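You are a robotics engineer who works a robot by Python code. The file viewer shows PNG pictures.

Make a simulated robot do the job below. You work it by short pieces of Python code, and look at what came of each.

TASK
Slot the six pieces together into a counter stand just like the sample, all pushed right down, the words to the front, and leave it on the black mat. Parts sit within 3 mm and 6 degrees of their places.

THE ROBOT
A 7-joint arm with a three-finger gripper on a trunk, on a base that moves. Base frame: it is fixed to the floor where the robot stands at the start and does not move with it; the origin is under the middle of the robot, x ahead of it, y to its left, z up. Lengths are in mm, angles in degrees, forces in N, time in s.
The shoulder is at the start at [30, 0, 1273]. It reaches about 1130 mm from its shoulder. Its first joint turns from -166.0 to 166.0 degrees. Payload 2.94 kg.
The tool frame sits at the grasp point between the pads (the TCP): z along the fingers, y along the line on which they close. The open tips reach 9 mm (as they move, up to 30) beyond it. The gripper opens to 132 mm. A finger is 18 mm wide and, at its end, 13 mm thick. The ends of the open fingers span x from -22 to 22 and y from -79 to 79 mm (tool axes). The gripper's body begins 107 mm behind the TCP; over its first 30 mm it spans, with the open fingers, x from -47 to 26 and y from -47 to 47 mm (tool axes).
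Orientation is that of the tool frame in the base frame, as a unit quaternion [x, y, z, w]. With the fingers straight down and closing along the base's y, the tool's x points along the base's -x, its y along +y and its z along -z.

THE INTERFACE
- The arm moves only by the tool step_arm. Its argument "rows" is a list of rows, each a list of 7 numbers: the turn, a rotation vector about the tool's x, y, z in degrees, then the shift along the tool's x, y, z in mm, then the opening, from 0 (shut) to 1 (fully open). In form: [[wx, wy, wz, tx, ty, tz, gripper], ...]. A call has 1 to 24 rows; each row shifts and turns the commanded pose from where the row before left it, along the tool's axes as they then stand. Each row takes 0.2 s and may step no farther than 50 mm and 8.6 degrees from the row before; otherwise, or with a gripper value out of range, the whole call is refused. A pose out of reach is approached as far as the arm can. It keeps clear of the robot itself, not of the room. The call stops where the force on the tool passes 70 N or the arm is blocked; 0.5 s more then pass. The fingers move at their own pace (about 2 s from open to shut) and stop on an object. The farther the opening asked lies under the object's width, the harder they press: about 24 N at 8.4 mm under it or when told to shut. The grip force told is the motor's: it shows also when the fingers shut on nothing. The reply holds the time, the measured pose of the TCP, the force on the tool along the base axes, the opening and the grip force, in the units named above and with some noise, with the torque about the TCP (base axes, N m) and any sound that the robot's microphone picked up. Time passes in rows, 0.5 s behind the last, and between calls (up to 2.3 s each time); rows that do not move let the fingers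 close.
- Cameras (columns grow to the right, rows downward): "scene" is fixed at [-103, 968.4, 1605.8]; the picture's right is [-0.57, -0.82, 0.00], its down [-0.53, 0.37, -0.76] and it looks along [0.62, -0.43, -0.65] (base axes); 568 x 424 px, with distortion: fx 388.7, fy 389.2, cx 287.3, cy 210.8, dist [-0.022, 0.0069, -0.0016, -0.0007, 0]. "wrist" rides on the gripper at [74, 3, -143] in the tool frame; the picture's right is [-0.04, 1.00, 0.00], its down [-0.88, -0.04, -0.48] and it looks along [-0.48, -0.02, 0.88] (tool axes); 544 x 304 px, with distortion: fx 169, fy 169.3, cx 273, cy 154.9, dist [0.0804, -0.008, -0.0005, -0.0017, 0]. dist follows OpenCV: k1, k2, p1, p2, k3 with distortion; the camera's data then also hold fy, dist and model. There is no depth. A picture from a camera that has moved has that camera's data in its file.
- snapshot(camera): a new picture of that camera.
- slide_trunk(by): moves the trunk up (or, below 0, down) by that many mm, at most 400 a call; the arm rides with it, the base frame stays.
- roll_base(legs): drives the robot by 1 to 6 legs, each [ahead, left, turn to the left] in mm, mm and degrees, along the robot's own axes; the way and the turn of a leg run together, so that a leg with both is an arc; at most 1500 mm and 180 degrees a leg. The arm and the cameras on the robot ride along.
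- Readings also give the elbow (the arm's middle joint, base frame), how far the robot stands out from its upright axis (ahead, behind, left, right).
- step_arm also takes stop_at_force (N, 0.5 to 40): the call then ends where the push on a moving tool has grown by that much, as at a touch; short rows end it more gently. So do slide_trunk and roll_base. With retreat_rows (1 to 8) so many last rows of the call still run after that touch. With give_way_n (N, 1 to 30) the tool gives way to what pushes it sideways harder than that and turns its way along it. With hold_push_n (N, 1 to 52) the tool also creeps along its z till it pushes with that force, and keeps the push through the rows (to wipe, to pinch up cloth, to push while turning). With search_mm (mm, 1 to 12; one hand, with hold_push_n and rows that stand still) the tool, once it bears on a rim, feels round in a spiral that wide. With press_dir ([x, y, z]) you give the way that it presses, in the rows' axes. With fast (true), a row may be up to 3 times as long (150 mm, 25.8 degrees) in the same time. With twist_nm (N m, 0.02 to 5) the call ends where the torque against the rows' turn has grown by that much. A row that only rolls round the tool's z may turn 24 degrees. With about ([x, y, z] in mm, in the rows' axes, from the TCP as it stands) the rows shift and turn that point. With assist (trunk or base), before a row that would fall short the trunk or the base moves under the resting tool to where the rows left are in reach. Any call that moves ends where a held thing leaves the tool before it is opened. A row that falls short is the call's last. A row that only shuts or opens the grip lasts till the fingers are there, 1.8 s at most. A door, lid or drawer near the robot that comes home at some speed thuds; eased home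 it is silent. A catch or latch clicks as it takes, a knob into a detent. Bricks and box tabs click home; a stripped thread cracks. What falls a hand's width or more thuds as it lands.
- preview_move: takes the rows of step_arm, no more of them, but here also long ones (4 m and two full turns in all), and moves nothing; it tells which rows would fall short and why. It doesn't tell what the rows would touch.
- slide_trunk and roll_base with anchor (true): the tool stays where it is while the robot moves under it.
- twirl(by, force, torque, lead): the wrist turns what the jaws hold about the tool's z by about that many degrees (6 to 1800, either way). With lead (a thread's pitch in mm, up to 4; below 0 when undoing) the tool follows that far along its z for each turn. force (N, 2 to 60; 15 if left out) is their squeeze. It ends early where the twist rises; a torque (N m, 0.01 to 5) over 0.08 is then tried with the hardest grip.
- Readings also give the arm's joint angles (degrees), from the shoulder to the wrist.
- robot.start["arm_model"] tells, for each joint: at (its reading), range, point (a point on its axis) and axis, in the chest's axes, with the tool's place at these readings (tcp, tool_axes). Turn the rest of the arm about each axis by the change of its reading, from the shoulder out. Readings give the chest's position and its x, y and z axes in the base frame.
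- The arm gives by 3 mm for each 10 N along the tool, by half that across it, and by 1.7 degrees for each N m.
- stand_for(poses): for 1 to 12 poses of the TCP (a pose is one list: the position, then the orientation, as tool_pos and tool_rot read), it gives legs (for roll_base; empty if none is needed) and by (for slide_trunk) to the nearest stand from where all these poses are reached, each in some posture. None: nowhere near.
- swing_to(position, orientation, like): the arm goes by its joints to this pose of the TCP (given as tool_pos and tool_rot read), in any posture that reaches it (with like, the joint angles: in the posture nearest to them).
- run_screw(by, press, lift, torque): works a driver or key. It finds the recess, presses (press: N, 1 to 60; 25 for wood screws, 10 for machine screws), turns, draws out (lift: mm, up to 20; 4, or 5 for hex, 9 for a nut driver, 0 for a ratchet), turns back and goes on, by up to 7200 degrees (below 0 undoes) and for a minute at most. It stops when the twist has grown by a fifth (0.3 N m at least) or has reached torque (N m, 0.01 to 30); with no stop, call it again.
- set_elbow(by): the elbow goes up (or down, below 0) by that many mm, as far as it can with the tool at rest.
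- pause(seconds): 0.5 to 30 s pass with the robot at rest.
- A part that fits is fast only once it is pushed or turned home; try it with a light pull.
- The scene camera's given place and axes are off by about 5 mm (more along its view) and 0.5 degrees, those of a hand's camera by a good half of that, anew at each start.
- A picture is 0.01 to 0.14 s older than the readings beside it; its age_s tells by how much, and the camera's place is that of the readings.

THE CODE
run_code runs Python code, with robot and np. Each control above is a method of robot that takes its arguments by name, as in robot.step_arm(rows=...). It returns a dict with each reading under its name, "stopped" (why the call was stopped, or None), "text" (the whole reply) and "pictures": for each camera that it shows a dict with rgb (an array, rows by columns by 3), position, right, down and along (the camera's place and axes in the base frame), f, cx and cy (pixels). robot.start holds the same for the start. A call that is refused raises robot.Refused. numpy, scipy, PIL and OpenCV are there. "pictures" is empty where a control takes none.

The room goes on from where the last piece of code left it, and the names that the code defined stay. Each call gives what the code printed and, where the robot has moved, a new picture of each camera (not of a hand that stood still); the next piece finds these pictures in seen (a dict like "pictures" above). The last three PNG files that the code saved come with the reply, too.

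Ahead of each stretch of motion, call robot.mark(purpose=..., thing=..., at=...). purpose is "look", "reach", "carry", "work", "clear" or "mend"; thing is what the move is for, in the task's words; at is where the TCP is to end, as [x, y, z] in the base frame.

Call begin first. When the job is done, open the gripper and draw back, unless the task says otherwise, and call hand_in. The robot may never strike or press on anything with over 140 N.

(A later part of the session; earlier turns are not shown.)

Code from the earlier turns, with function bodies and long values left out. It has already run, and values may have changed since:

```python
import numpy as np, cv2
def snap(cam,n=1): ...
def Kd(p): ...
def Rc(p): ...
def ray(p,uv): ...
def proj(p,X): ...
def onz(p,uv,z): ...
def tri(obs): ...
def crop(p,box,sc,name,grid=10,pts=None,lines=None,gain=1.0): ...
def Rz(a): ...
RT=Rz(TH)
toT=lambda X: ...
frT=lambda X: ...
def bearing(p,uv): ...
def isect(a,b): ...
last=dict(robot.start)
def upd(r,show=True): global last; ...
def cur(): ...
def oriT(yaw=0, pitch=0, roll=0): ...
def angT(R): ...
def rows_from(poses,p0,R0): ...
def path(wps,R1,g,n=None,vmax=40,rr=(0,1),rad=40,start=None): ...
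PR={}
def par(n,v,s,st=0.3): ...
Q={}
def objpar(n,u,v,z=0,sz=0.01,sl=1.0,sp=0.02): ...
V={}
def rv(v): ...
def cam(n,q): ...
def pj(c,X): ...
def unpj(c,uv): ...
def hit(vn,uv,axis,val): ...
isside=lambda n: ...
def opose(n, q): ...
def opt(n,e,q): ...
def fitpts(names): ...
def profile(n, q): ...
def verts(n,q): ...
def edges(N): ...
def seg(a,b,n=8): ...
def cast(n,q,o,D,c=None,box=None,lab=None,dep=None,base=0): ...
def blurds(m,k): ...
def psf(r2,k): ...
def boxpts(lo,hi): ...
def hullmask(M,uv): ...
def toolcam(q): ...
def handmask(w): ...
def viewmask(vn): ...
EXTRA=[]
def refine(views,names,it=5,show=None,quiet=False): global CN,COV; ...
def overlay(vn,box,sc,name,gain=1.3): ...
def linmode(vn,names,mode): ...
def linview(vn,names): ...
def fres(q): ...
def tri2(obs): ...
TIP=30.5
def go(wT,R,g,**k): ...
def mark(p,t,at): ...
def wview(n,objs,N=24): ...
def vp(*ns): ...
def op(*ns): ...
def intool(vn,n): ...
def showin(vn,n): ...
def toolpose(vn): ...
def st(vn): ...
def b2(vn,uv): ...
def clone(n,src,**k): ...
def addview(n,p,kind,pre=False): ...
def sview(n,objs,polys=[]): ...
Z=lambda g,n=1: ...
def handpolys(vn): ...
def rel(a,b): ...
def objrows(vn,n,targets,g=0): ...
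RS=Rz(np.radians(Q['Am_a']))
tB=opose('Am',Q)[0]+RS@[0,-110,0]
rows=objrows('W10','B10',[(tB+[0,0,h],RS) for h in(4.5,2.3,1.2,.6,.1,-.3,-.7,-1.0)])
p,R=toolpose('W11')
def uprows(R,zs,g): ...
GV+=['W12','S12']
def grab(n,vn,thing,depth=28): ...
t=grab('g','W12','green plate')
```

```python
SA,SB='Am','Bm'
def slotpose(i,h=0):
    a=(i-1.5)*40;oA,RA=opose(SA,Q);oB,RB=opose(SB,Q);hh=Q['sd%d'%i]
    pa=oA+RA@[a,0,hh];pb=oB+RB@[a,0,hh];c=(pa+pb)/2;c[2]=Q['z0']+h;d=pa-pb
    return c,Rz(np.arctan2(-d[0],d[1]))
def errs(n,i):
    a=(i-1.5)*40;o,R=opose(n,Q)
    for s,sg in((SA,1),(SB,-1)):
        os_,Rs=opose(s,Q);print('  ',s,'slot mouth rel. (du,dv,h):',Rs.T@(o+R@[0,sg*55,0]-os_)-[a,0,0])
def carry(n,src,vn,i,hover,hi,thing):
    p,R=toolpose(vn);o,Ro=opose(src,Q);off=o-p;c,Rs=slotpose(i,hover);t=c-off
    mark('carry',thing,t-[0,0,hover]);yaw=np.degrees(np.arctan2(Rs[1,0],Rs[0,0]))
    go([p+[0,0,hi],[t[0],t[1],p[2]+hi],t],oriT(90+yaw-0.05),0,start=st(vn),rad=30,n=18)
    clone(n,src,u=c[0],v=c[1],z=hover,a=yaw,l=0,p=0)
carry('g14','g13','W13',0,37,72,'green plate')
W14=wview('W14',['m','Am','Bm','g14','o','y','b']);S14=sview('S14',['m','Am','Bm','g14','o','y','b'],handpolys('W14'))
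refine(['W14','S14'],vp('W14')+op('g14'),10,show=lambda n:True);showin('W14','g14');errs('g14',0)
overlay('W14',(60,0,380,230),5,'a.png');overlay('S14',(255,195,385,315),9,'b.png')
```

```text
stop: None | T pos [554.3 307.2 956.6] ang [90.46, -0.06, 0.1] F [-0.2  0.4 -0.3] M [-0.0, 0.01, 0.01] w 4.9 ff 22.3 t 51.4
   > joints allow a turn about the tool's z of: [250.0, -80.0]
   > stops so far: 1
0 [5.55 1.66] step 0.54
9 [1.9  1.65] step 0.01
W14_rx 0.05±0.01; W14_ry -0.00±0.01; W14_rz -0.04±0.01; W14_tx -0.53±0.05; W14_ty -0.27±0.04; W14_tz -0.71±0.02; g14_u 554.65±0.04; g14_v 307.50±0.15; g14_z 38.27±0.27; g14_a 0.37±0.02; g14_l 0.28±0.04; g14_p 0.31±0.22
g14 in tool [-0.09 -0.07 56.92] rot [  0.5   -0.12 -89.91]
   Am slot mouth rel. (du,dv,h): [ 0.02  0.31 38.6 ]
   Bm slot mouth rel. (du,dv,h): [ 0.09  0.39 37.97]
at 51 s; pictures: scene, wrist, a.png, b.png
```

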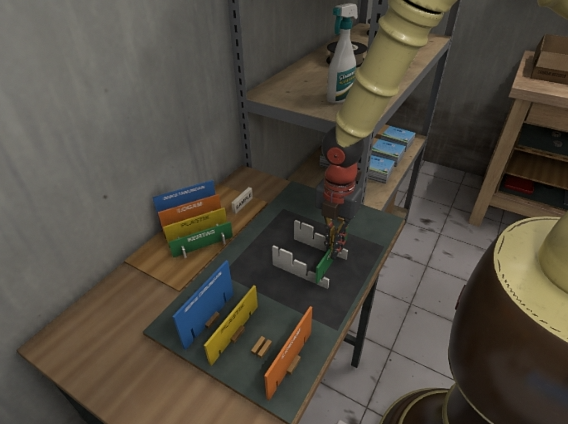

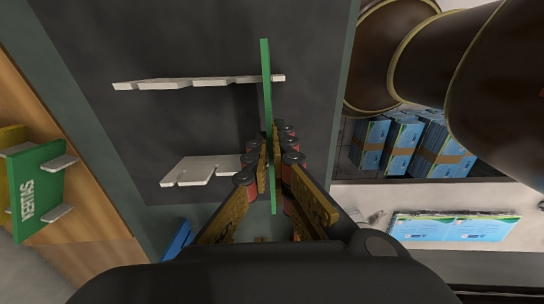

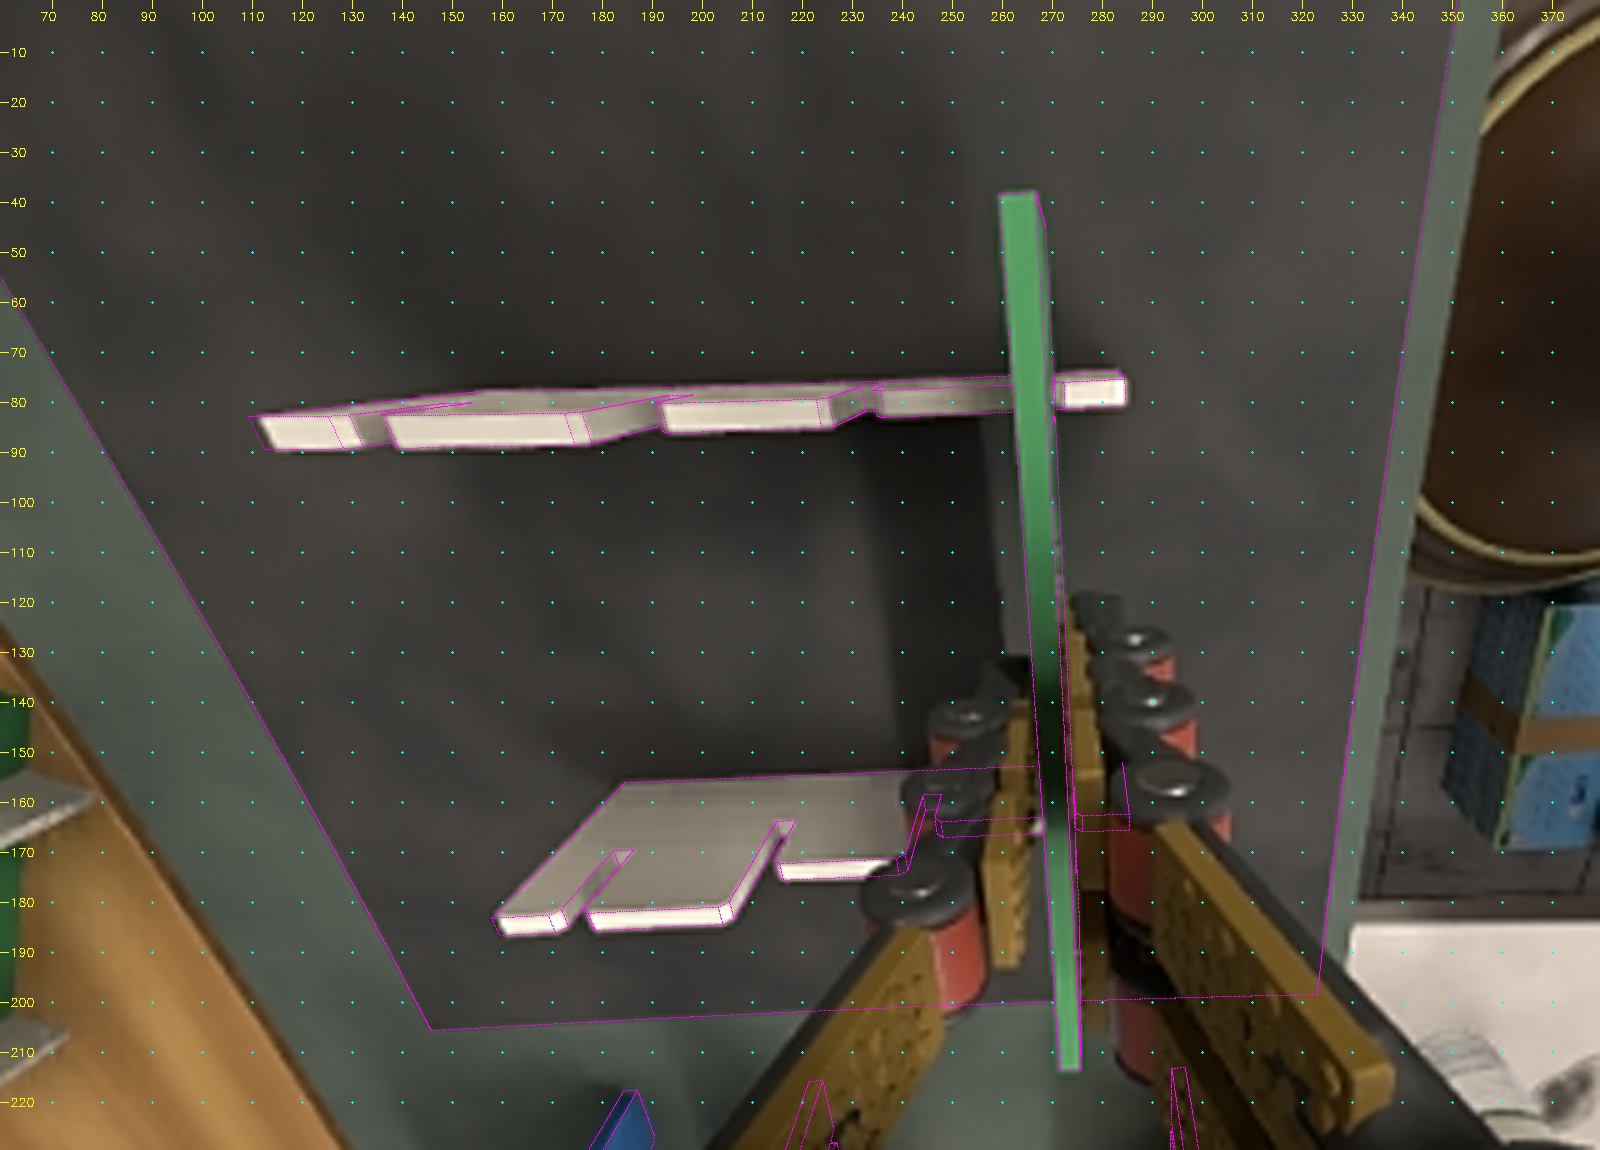

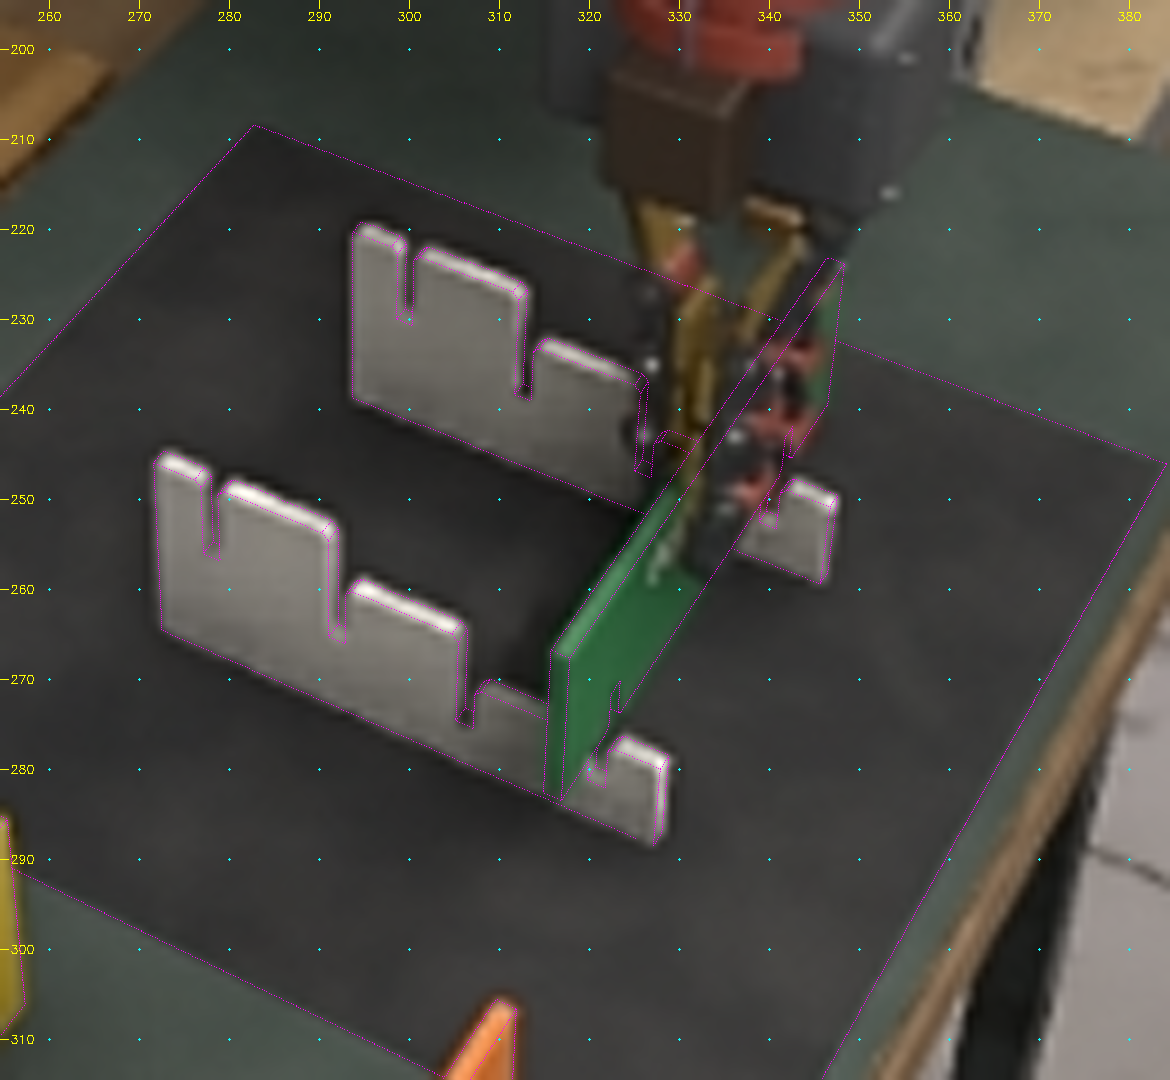

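```python
def lower(vn,n,i,hs,F,fixrot=False,dxy=(0,0)):
    c,Rs=slotpose(i,0);Ro=Rs if fixrot else opose(n,Q)[1]
    return upd(robot.step_arm(rows=objrows(vn,n,[(c+[dxy[0],dxy[1],h],Ro) for h in hs]),stop_at_force=F))
def held(k,src,svn,others,i,sides=True):
    # new views; start the held plate from its in-hand pose, refit it and the sides
    global SA,SB
    vn='W%d'%k;n=src[0]+str(k);a,b='A%d'%k,'B%d'%k
    clone(a,SA);clone(b,SB);SA,SB=a,b
    objs=['m',a,b,n]+others;wview(vn,objs)
    d=toolpose(vn)[0]-toolpose(svn)[0];clone(n,src,u=Q[src+'_u']+d[0],v=Q[src+'_v']+d[1],z=Q[src+'_z']+d[2])
    sview('S%d'%k,objs,handpolys(vn))
    refine([vn,'S%d'%k],vp(vn)+op(n,a,b),10,show=lambda n:n[0]!='W');showin(vn,n);errs(n,i)
    overlay(vn,(90,10,450,240),4,'a.png');crop(V['S%d'%k]['p'],(245,185,385,315),8,'b.png',gain=1.4,grid=0)
lower('W14','g14',0,[35,32,29,25,21,18,16,14,12,9,6,4,2.5,1.2,0,-1],6)
held(15,'g14','W14',['o','y','b'],0)
```

```text
stop: stopped in row 16: the force on the tool changed by as much as was asked; the commanded pose now lies on the row's line, as far along as the tool got | T pos [554.3 307.1 917.9] ang [90.46, -0.12, 0.19] F [ 0.  -0.4  0.2] M [-0.0, 0.01, 0.0] w 4.9 ff 22.5 t 55.1
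   > joints allow a turn about the tool's z of: [250.0, -80.0]
   > stops so far: 1
   > stopped in row 16: the force on the tool changed by as much as was asked; the commanded pose now lies on the row's line, as far along as the tool got
0 [5.99 1.69] step 1.24
9 [2.14 1.63] step 0.02
g15_u 554.58±0.05; g15_v 306.12±0.19; g15_z 1.53±0.32; g15_a 0.34±0.02; g15_l 0.26±0.05; g15_p -0.65±0.25; A15_u 614.39±0.05; A15_v 362.25±0.06; A15_z -0.17±0.05; A15_a 0.63±0.03; A15_l 0.05±0.04; A15_p -0.23±0.03; B15_u 614.77±0.06; B15_v 252.30±0.07; B15_z -0.08±0.07; B15_a 0.68±0.02; B15_l 0.07±0.02; B15_p 0.22±0.06
g15 in tool [ 0.57 -0.07 55.57] rot [ -0.32   0.62 -89.97]
   A15 slot mouth rel. (du,dv,h): [-0.14 -0.47  1.32]
   B15 slot mouth rel. (du,dv,h): [ 0.11 -0.46  2.01]
at 55 s; pictures: scene, wrist, a.png, b.png
```

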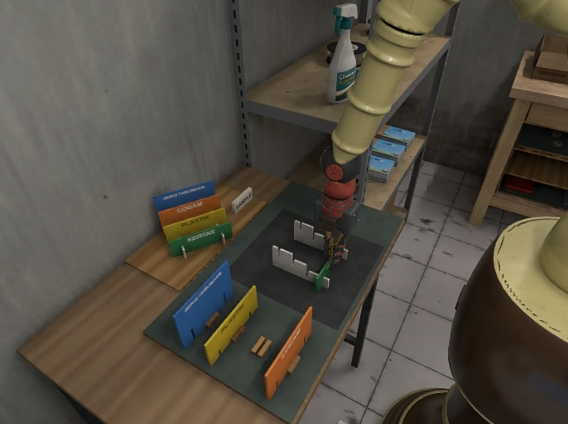

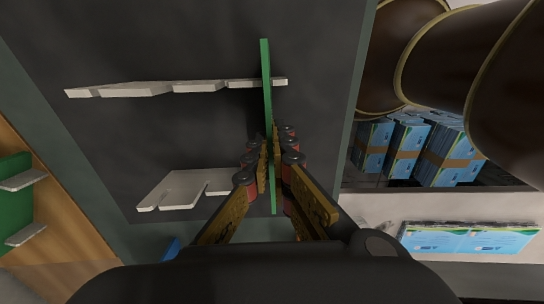

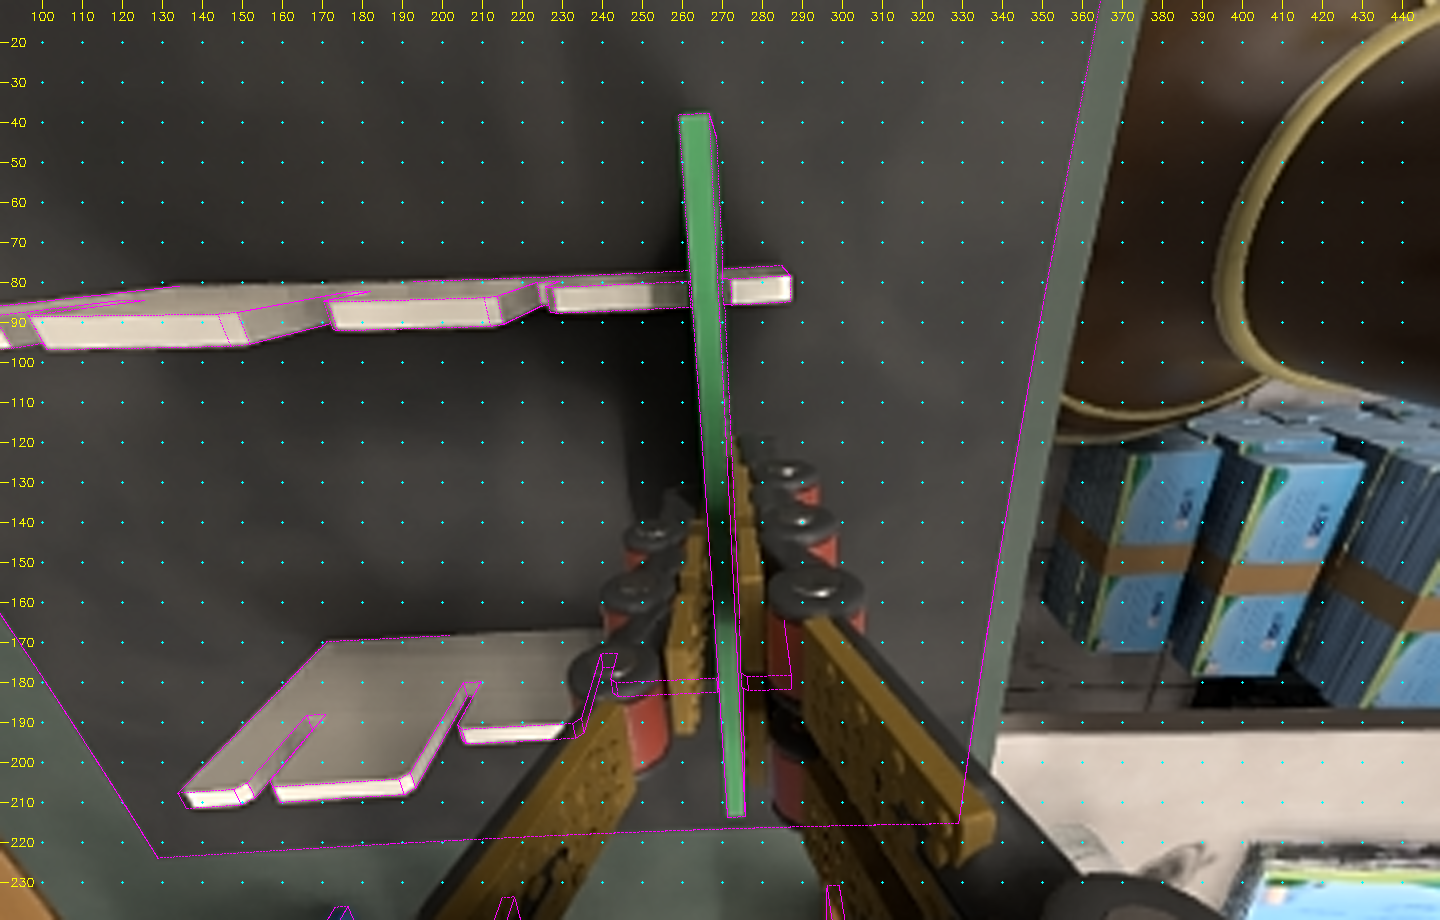

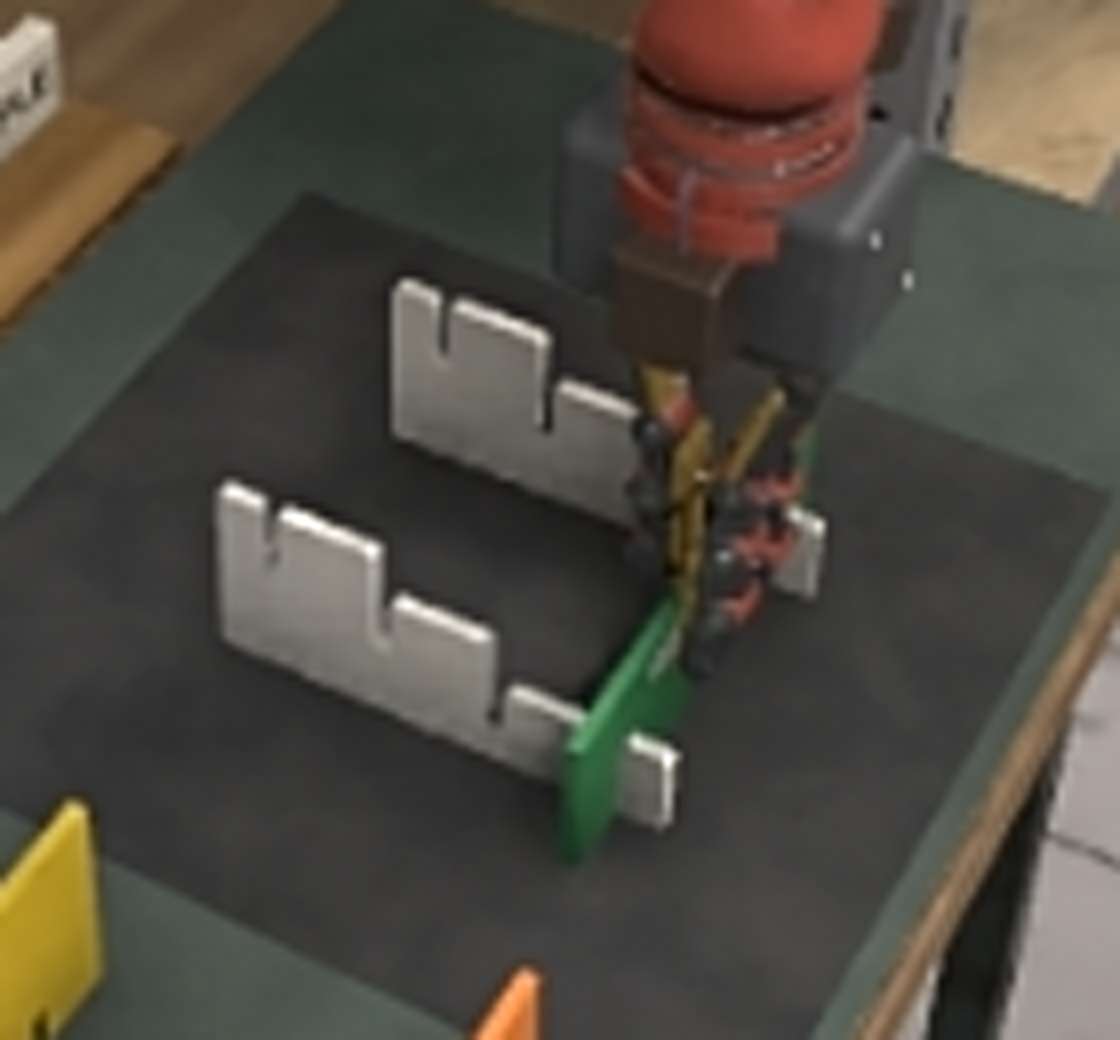

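```python
p,R=toolpose('W15');print(p)
mark('work','green plate',p)
upd(robot.step_arm(rows=uprows(R,(-1,-1,-1,-1),0),stop_at_force=14))
held(16,'g15','W15',['o','y','b'],0);print(toolpose('W16')[0])
```

```text
[554.57 306.74 917.64]
stop: None | T pos [554.4 307.2 917.7] ang [90.46, -0.06, 0.1] F [-0.9  0.6 12.8] M [-0.03, 0.05, 0.05] w 4.9 ff 22.9 t 56.3
   > joints allow a turn about the tool's z of: [250.0, -80.0]
   > stops so far: 1
0 [7.31 1.66] step 0.86
9 [2.2  1.64] step 0.03
g16_u 554.68±0.05; g16_v 306.23±0.19; g16_z 1.38±0.31; g16_a 0.34±0.02; g16_l 0.26±0.05; g16_p -0.67±0.24; A16_u 614.41±0.05; A16_v 362.25±0.06; A16_z -0.16±0.05; A16_a 0.64±0.03; A16_l 0.05±0.04; A16_p -0.19±0.04; B16_u 614.62±0.06; B16_v 252.24±0.07; B16_z 0.06±0.06; B16_a 0.70±0.02; B16_l 0.07±0.02; B16_p 0.38±0.06
g16 in tool [ 0.6  -0.1  55.53] rot [ -0.36   0.64 -89.97]
   A16 slot mouth rel. (du,dv,h): [-0.07 -0.35  1.1 ]
   B16 slot mouth rel. (du,dv,h): [ 0.37 -0.28  1.56]
[554.65 306.86 917.45]
at 56 s; pictures: scene, wrist, a.png, b.png
```

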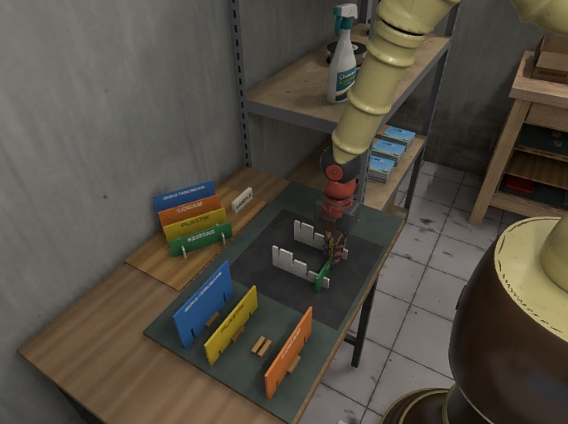

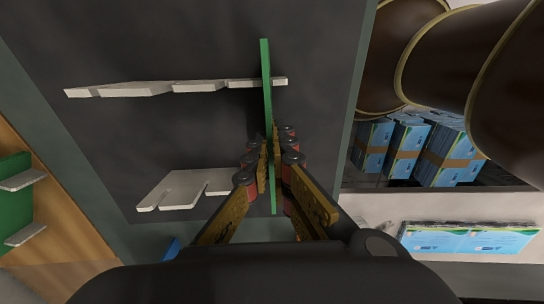

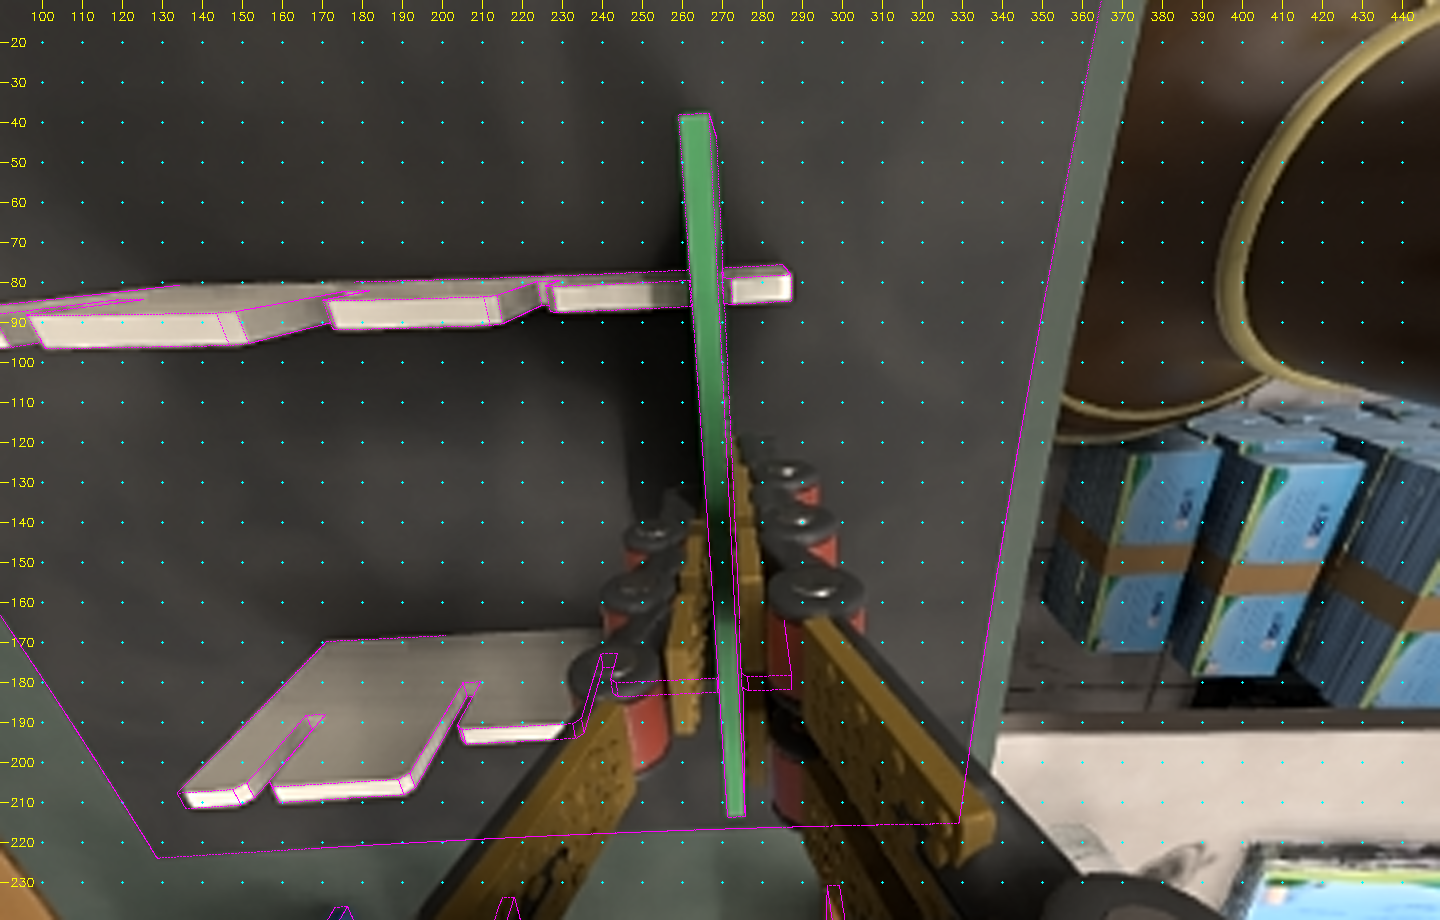

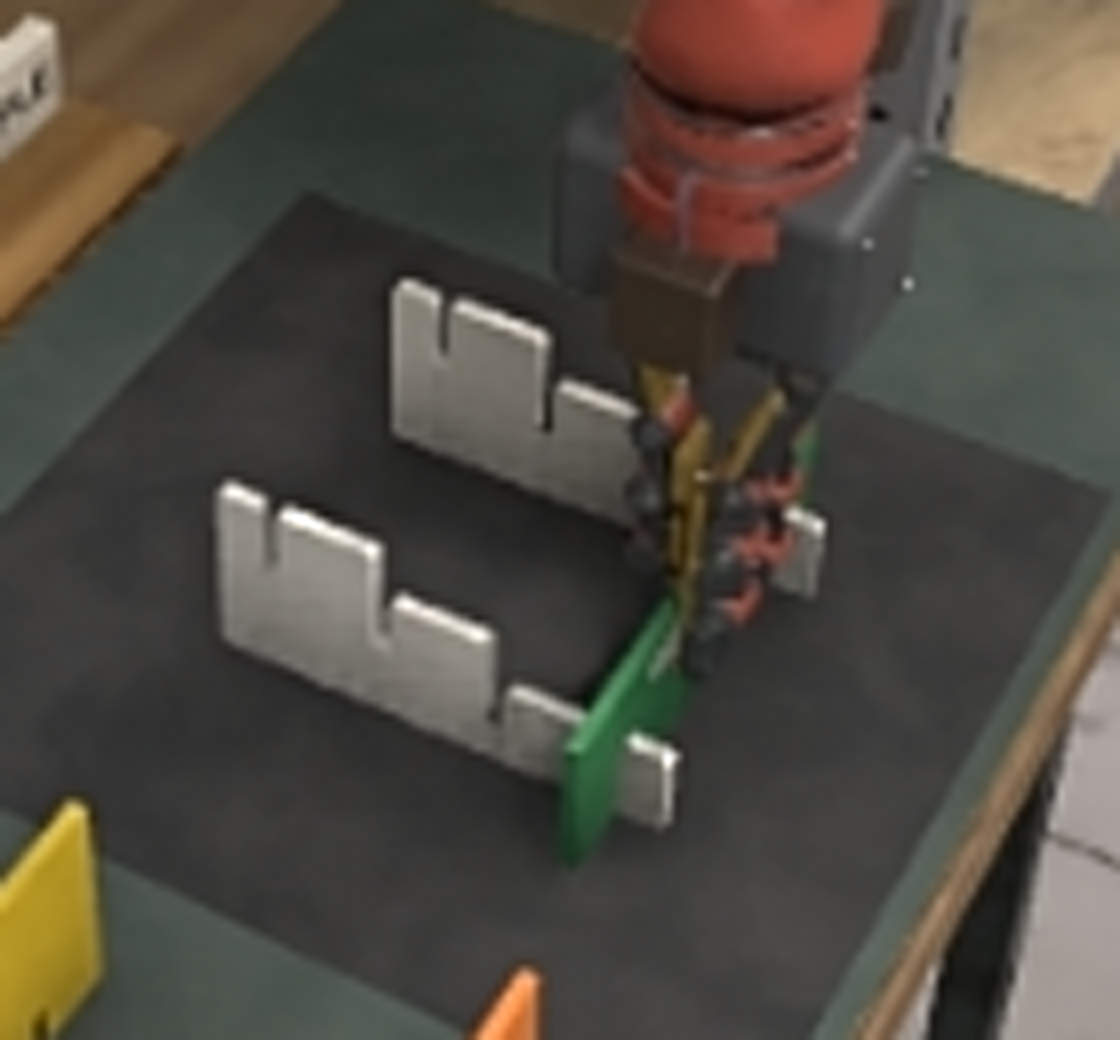

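```python
def release_to(vn,thing,nxt,nthing,zc,unload,gw=20):
    p,R=toolpose(vn)
    mark('clear',thing,p+[0,0,45])
    upd(robot.step_arm(rows=(uprows(R,(unload,),0) if unload else [])+Z(gw,2)+uprows(R,(8,17,20),gw)))
    t=opose(nxt,Q)[0]+[0,0,Q['H'+nxt]+TIP+14]
    mark('reach',nthing,t)
    go([[p[0],p[1]+8,zc],[t[0],t[1]-8,zc],t],oriT(90.35),24,start=(frT(p+[0,0,45]),RT@R),n=16,rad=30)
release_to('W16','green plate','y','yellow plate',1005,3.7)
W17=wview('W17',list('moyb'));refine(['W17'],vp('W17'),8,show=lambda n:True);showin('W17','y');print(toolpose('W17')[0])
for k,(a,b) in {'cap':((474,188),(517,207))}.items(): print(k,tri2([('W12',a),('W13',b)]))
```

```text
stop: None | T pos [553.7 306.2 961.9] ang [90.46, -0.19, -0.12] F [ 0.4 -0.8 -1.1] M [0.01, -0.02, -0.02] w 19.8 ff 0.1 t 58.4
   > joints allow a turn about the tool's z of: [250.0, -80.0]
   > stops so far: 1
stop: None | T pos [655.5 578.3 979.3] ang [90.3, -0.0, 0.0] F [ 0.9  0.3 -0.4] M [-0.0, 0.01, 0.0] w 23.9 ff 0.0 t 61.9
   > joints allow a turn about the tool's z of: [230.0, -110.0]
   > stops so far: 1
0 [4.] step 0.49
7 [1.65] step 0.01
W17_rx -0.00±0.01; W17_ry -0.19±0.01; W17_rz -0.04±0.01; W17_tx 1.35±0.05; W17_ty -1.27±0.03; W17_tz -0.25±0.02
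y in tool [  0.01  -0.32 118.64] rot [ -0.2    0.06 -90.13]
[655.36 577.59 979.44]
cap (array([312.1 , 671.94, 900.81]), [array([ 1.6, -1.6]), array([-2.1,  1.9])])
at 62 s; pictures: scene, wrist
```

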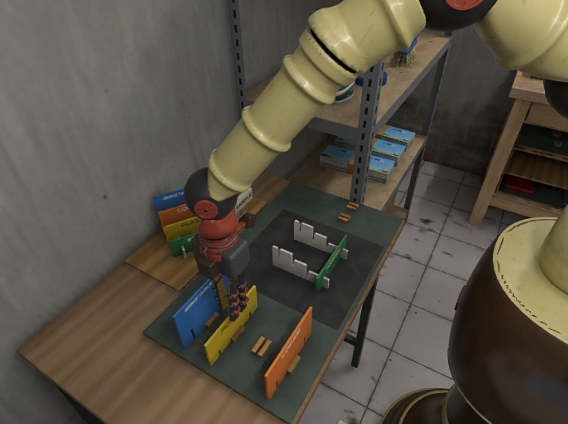

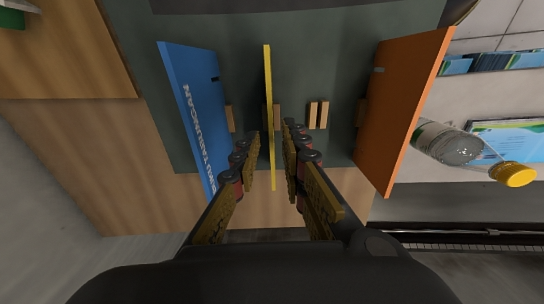

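```python
def tight(n,**k):
    for s,(v,sg) in k.items():
        v=Q[n+'_'+s] if v is None else v;Q[n+'_'+s]=v;PR[n+'_'+s]=(v,sg,PR[n+'_'+s][2])
def gripview(k,c,others):
    n=c+str(k);vn='W%d'%k;clone(n,c,z=Q['zp']);tight(n,z=(None,.01),p=(0,.01),v=(None,.01));wview(vn,['m',n]+others)
    refine([vn],vp(vn)+op(n),8,show=lambda n:n[0]!='W');showin(vn,n);print('tool',toolpose(vn)[0])
    assert 3<last['grip_width']<7 and last['finger_force']>15
def inhand(vn,n,q):
    c=cam(vn,q);t=toolcam(q);o,R=opose(n,q);R=t[1].T@c[1]@R;o=t[0]+t[1].T@(c[1]@(o-c[0]))
    return np.array([o[0],o[2],np.degrees(R[0,2])])
def held(k,src,svn,gv,others,placed,i,init=True):
    global SA,SB
    vn='W%d'%k;n=src[0]+str(k);a,b='A%d'%k,'B%d'%k
    clone(a,SA);clone(b,SB);SA,SB=a,b
    for s in(a,b): tight(s,z=(0,.03),p=(0,.02))
    objs=['m',a,b,n]+others+placed;wview(vn,objs)
    d=toolpose(vn)[0]-toolpose(svn)[0];clone(n,src,u=Q[src+'_u']+d[0],v=Q[src+'_v']+d[1],z=Q[src+'_z']+d[2])
    sview('S%d'%k,objs,handpolys(vn))
    ref=inhand(gv,src[0]+gv[1:],Q);EXTRA[:]=[lambda q:(inhand(vn,n,q)-ref)/[.05,.05,.03]]
    refine([vn,'S%d'%k],vp(vn)+op(n,a,b,*placed),10,show=lambda n:n[0]!='W');EXTRA[:]=[fres];showin(vn,n);errs(n,i);print('tool',toolpose(vn)[0])
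    overlay(vn,(90,10,450,240),4,'a.png');crop(V['S%d'%k]['p'],(235,175,375,305),8,'b.png',gain=1.4,grid=0)
grab('y','W17','yellow plate');gripview(18,'y',['o','b'])
carry('y19','y18','W18',1,55,88,'yellow plate')
clone('gm','g16',z=.5,p=0,v=306.6)
held(19,'y18','W18','W18',['o','b'],['gm'],1)
```

```text
stop: None | T pos [657.5 578.6 938.5] ang [90.3, -0.0, 0.0] F [-0.4 -0.1  0.4] M [-0.04, 0.01, 0.0] w 4.7 ff 22.2 t 64.4
   > mean force: [0.13, -0.06, -0.16]
   > joints allow a turn about the tool's z of: [230.0, -110.0]
   > stops so far: 1
0 [4.18] step 0.7
7 [1.43] step 0.02
y18_u 655.95±0.03; y18_v 577.87±0.01; y18_z 0.27±0.01; y18_a 0.35±0.01; y18_l 0.68±0.02; y18_p -0.01±0.01
y18 in tool [-0.02  0.26 76.89] rot [  0.33   0.49 -89.97]
tool [656.43 577.73 937.7 ]
stop: None | T pos [591.9 307.7 991.9] ang [90.46, -0.13, -0.22] F [ 0.6  0.2 -0.4] M [-0.02, -0.01, 0.01] w 4.7 ff 22.7 t 68.3
   > joints allow a turn about the tool's z of: [250.0, -80.0]
   > stops so far: 1
0 [6.71 1.67] step 0.9
9 [1.86 1.65] step 0.01
y19_u 593.46±0.03; y19_v 307.34±0.05; y19_z 55.92±0.05; y19_a 0.36±0.02; y19_l 0.06±0.02; y19_p -0.31±0.03; A19_u 614.27±0.04; A19_v 362.35±0.06; A19_z 0.02±0.03; A19_a 0.63±0.04; A19_l -0.02±0.06; A19_p -0.02±0.02; B19_u 614.93±0.04; B19_v 252.39±0.05; B19_z -0.01±0.03; B19_a 0.67±0.02; B19_l -0.03±0.03; B19_p -0.01±0.02; gm_u 554.55±0.06; gm_v 306.65±0.13; gm_z 0.29±0.14; gm_a 0.35±0.03; gm_l 0.22±0.07; gm_p -0.28±0.12
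y19 in tool [-0.07  0.07 76.87] rot [  0.15   0.29 -89.94]
   A19 slot mouth rel. (du,dv,h): [-1.14  0.2  55.61]
   B19 slot mouth rel. (du,dv,h): [-1.12  0.17 56.24]
tool [593.22 307.55 993.33]
at 68 s; pictures: scene, wrist, a.png, b.png
```

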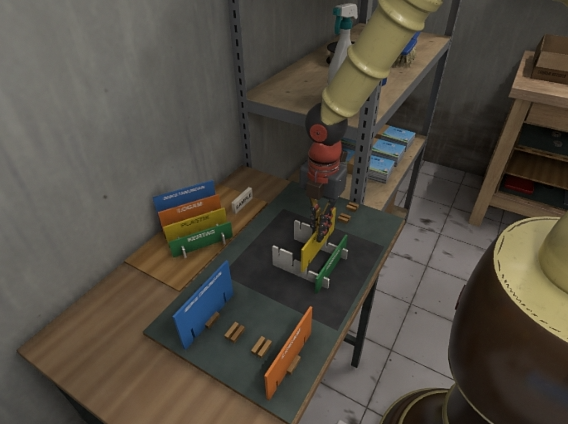

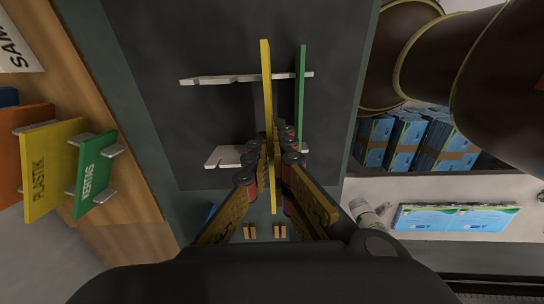

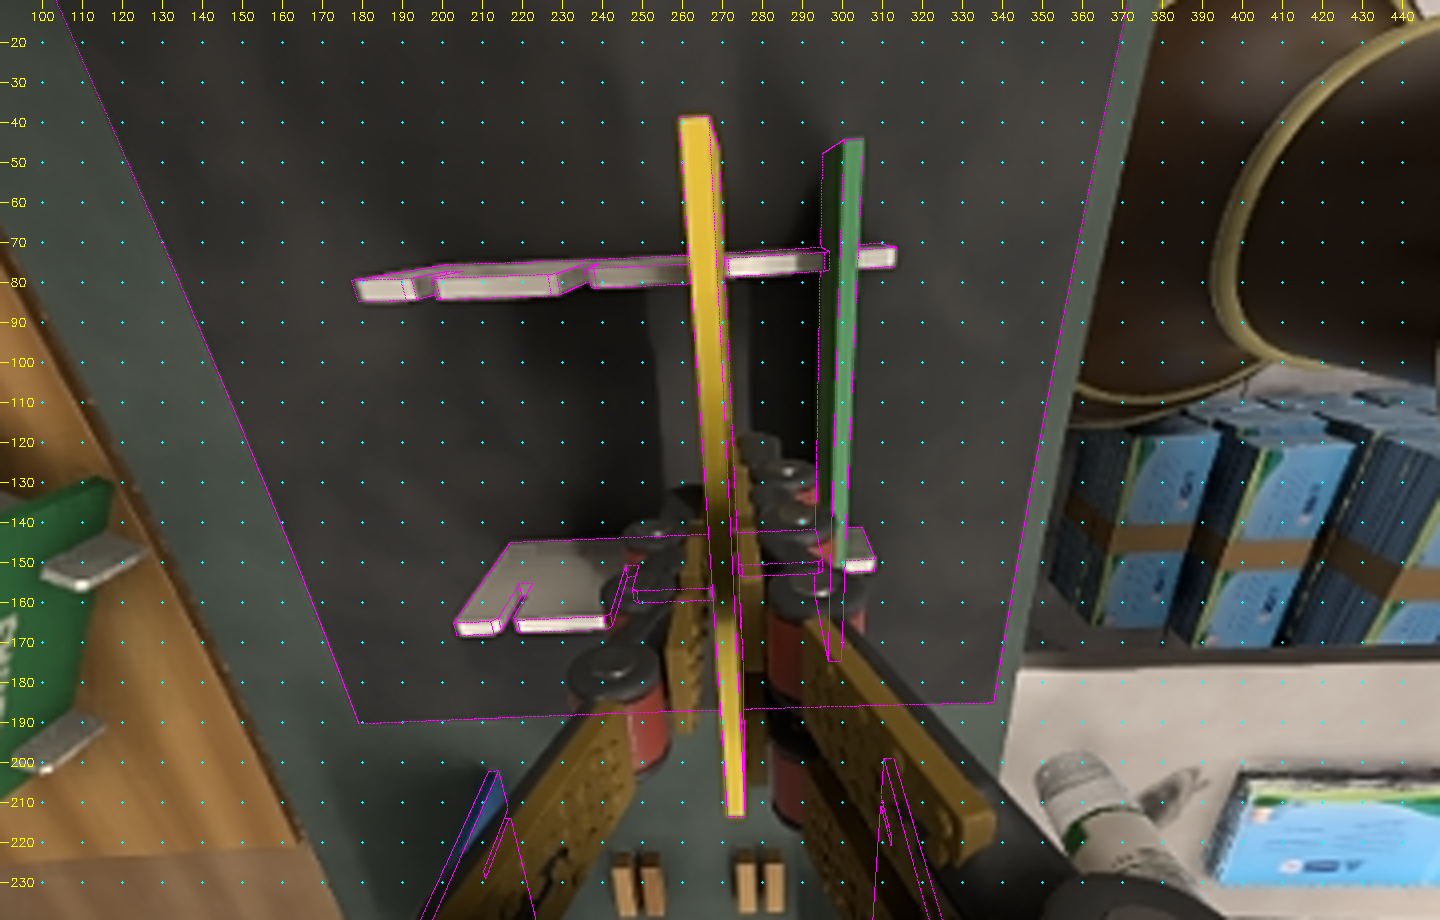

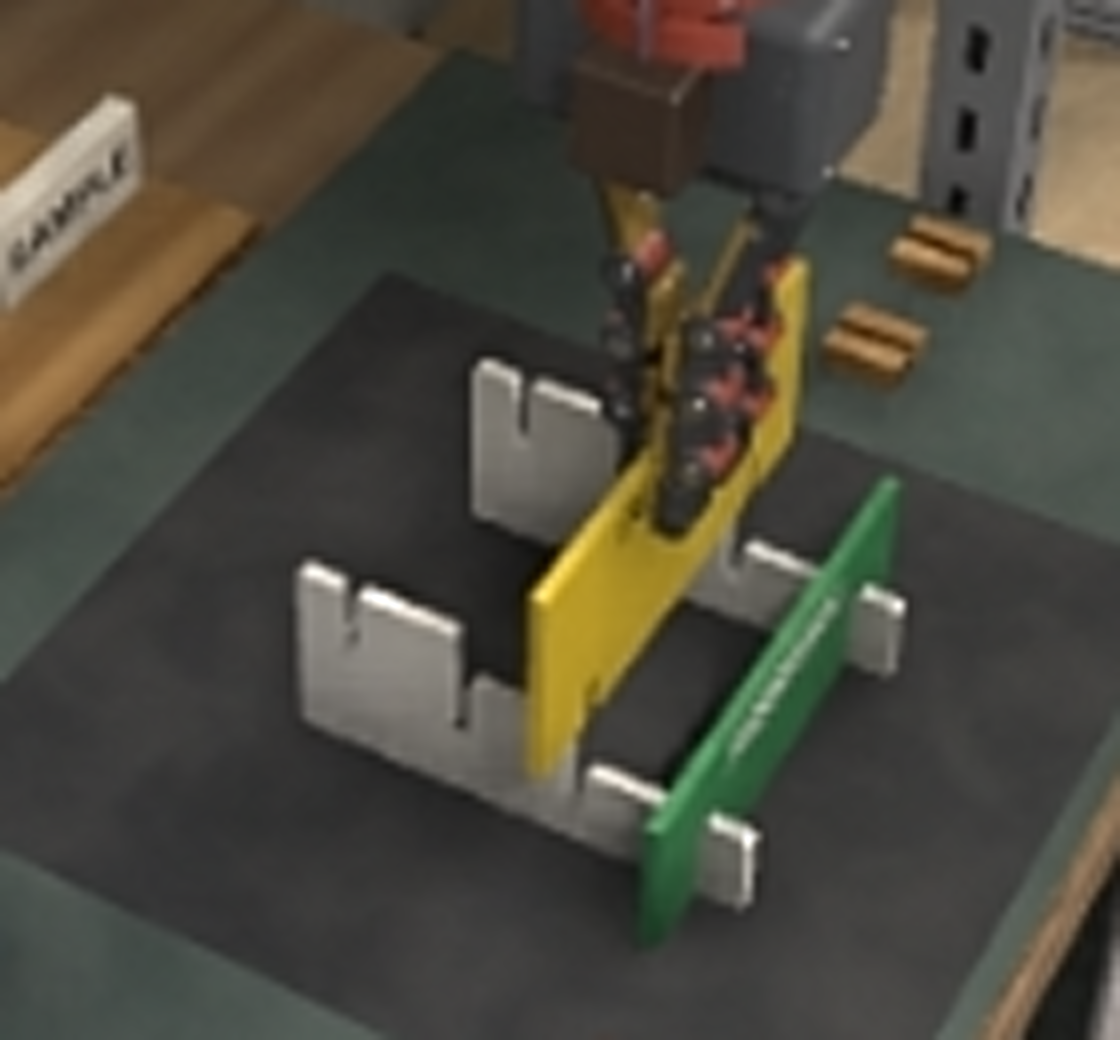

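```python
lower('W19','y19',1,[52,48,43,38,35],6,dxy=(-0.2,0))
held(20,'y19','W19','W18',['o','b'],['gm'],1)
```

```text
stop: None | T pos [594.9 308.9 972.6] ang [90.46, -0.13, -0.22] F [-0.1 -0.   0.1] M [-0.02, 0.03, 0.05] w 4.7 ff 22.6 t 69.7
   > joints allow a turn about the tool's z of: [250.0, -80.0]
   > stops so far: 1
0 [6.33 1.7 ] step 0.96
9 [1.95 1.61] step 0.01
y20_u 595.44±0.03; y20_v 307.12±0.06; y20_z 34.83±0.05; y20_a 0.34±0.02; y20_l 0.06±0.02; y20_p -0.24±0.03; A20_u 614.18±0.04; A20_v 362.36±0.05; A20_z 0.02±0.03; A20_a 0.52±0.04; A20_l -0.08±0.05; A20_p -0.01±0.02; B20_u 614.91±0.05; B20_v 252.41±0.05; B20_z -0.02±0.03; B20_a 0.64±0.02; B20_l 0.02±0.03; B20_p -0.00±0.02; gm_u 554.34±0.06; gm_v 306.74±0.11; gm_z 0.48±0.13; gm_a 0.39±0.03; gm_l 0.37±0.07; gm_p -0.18±0.11
y20 in tool [-0.07  0.02 76.85] rot [  0.12   0.26 -89.94]
   A20 slot mouth rel. (du,dv,h): [ 0.93 -0.11 34.58]
   B20 slot mouth rel. (du,dv,h): [ 0.86 -0.06 35.08]
tool [595.21 307.25 972.22]
at 70 s; pictures: scene, wrist, a.png, b.png
```

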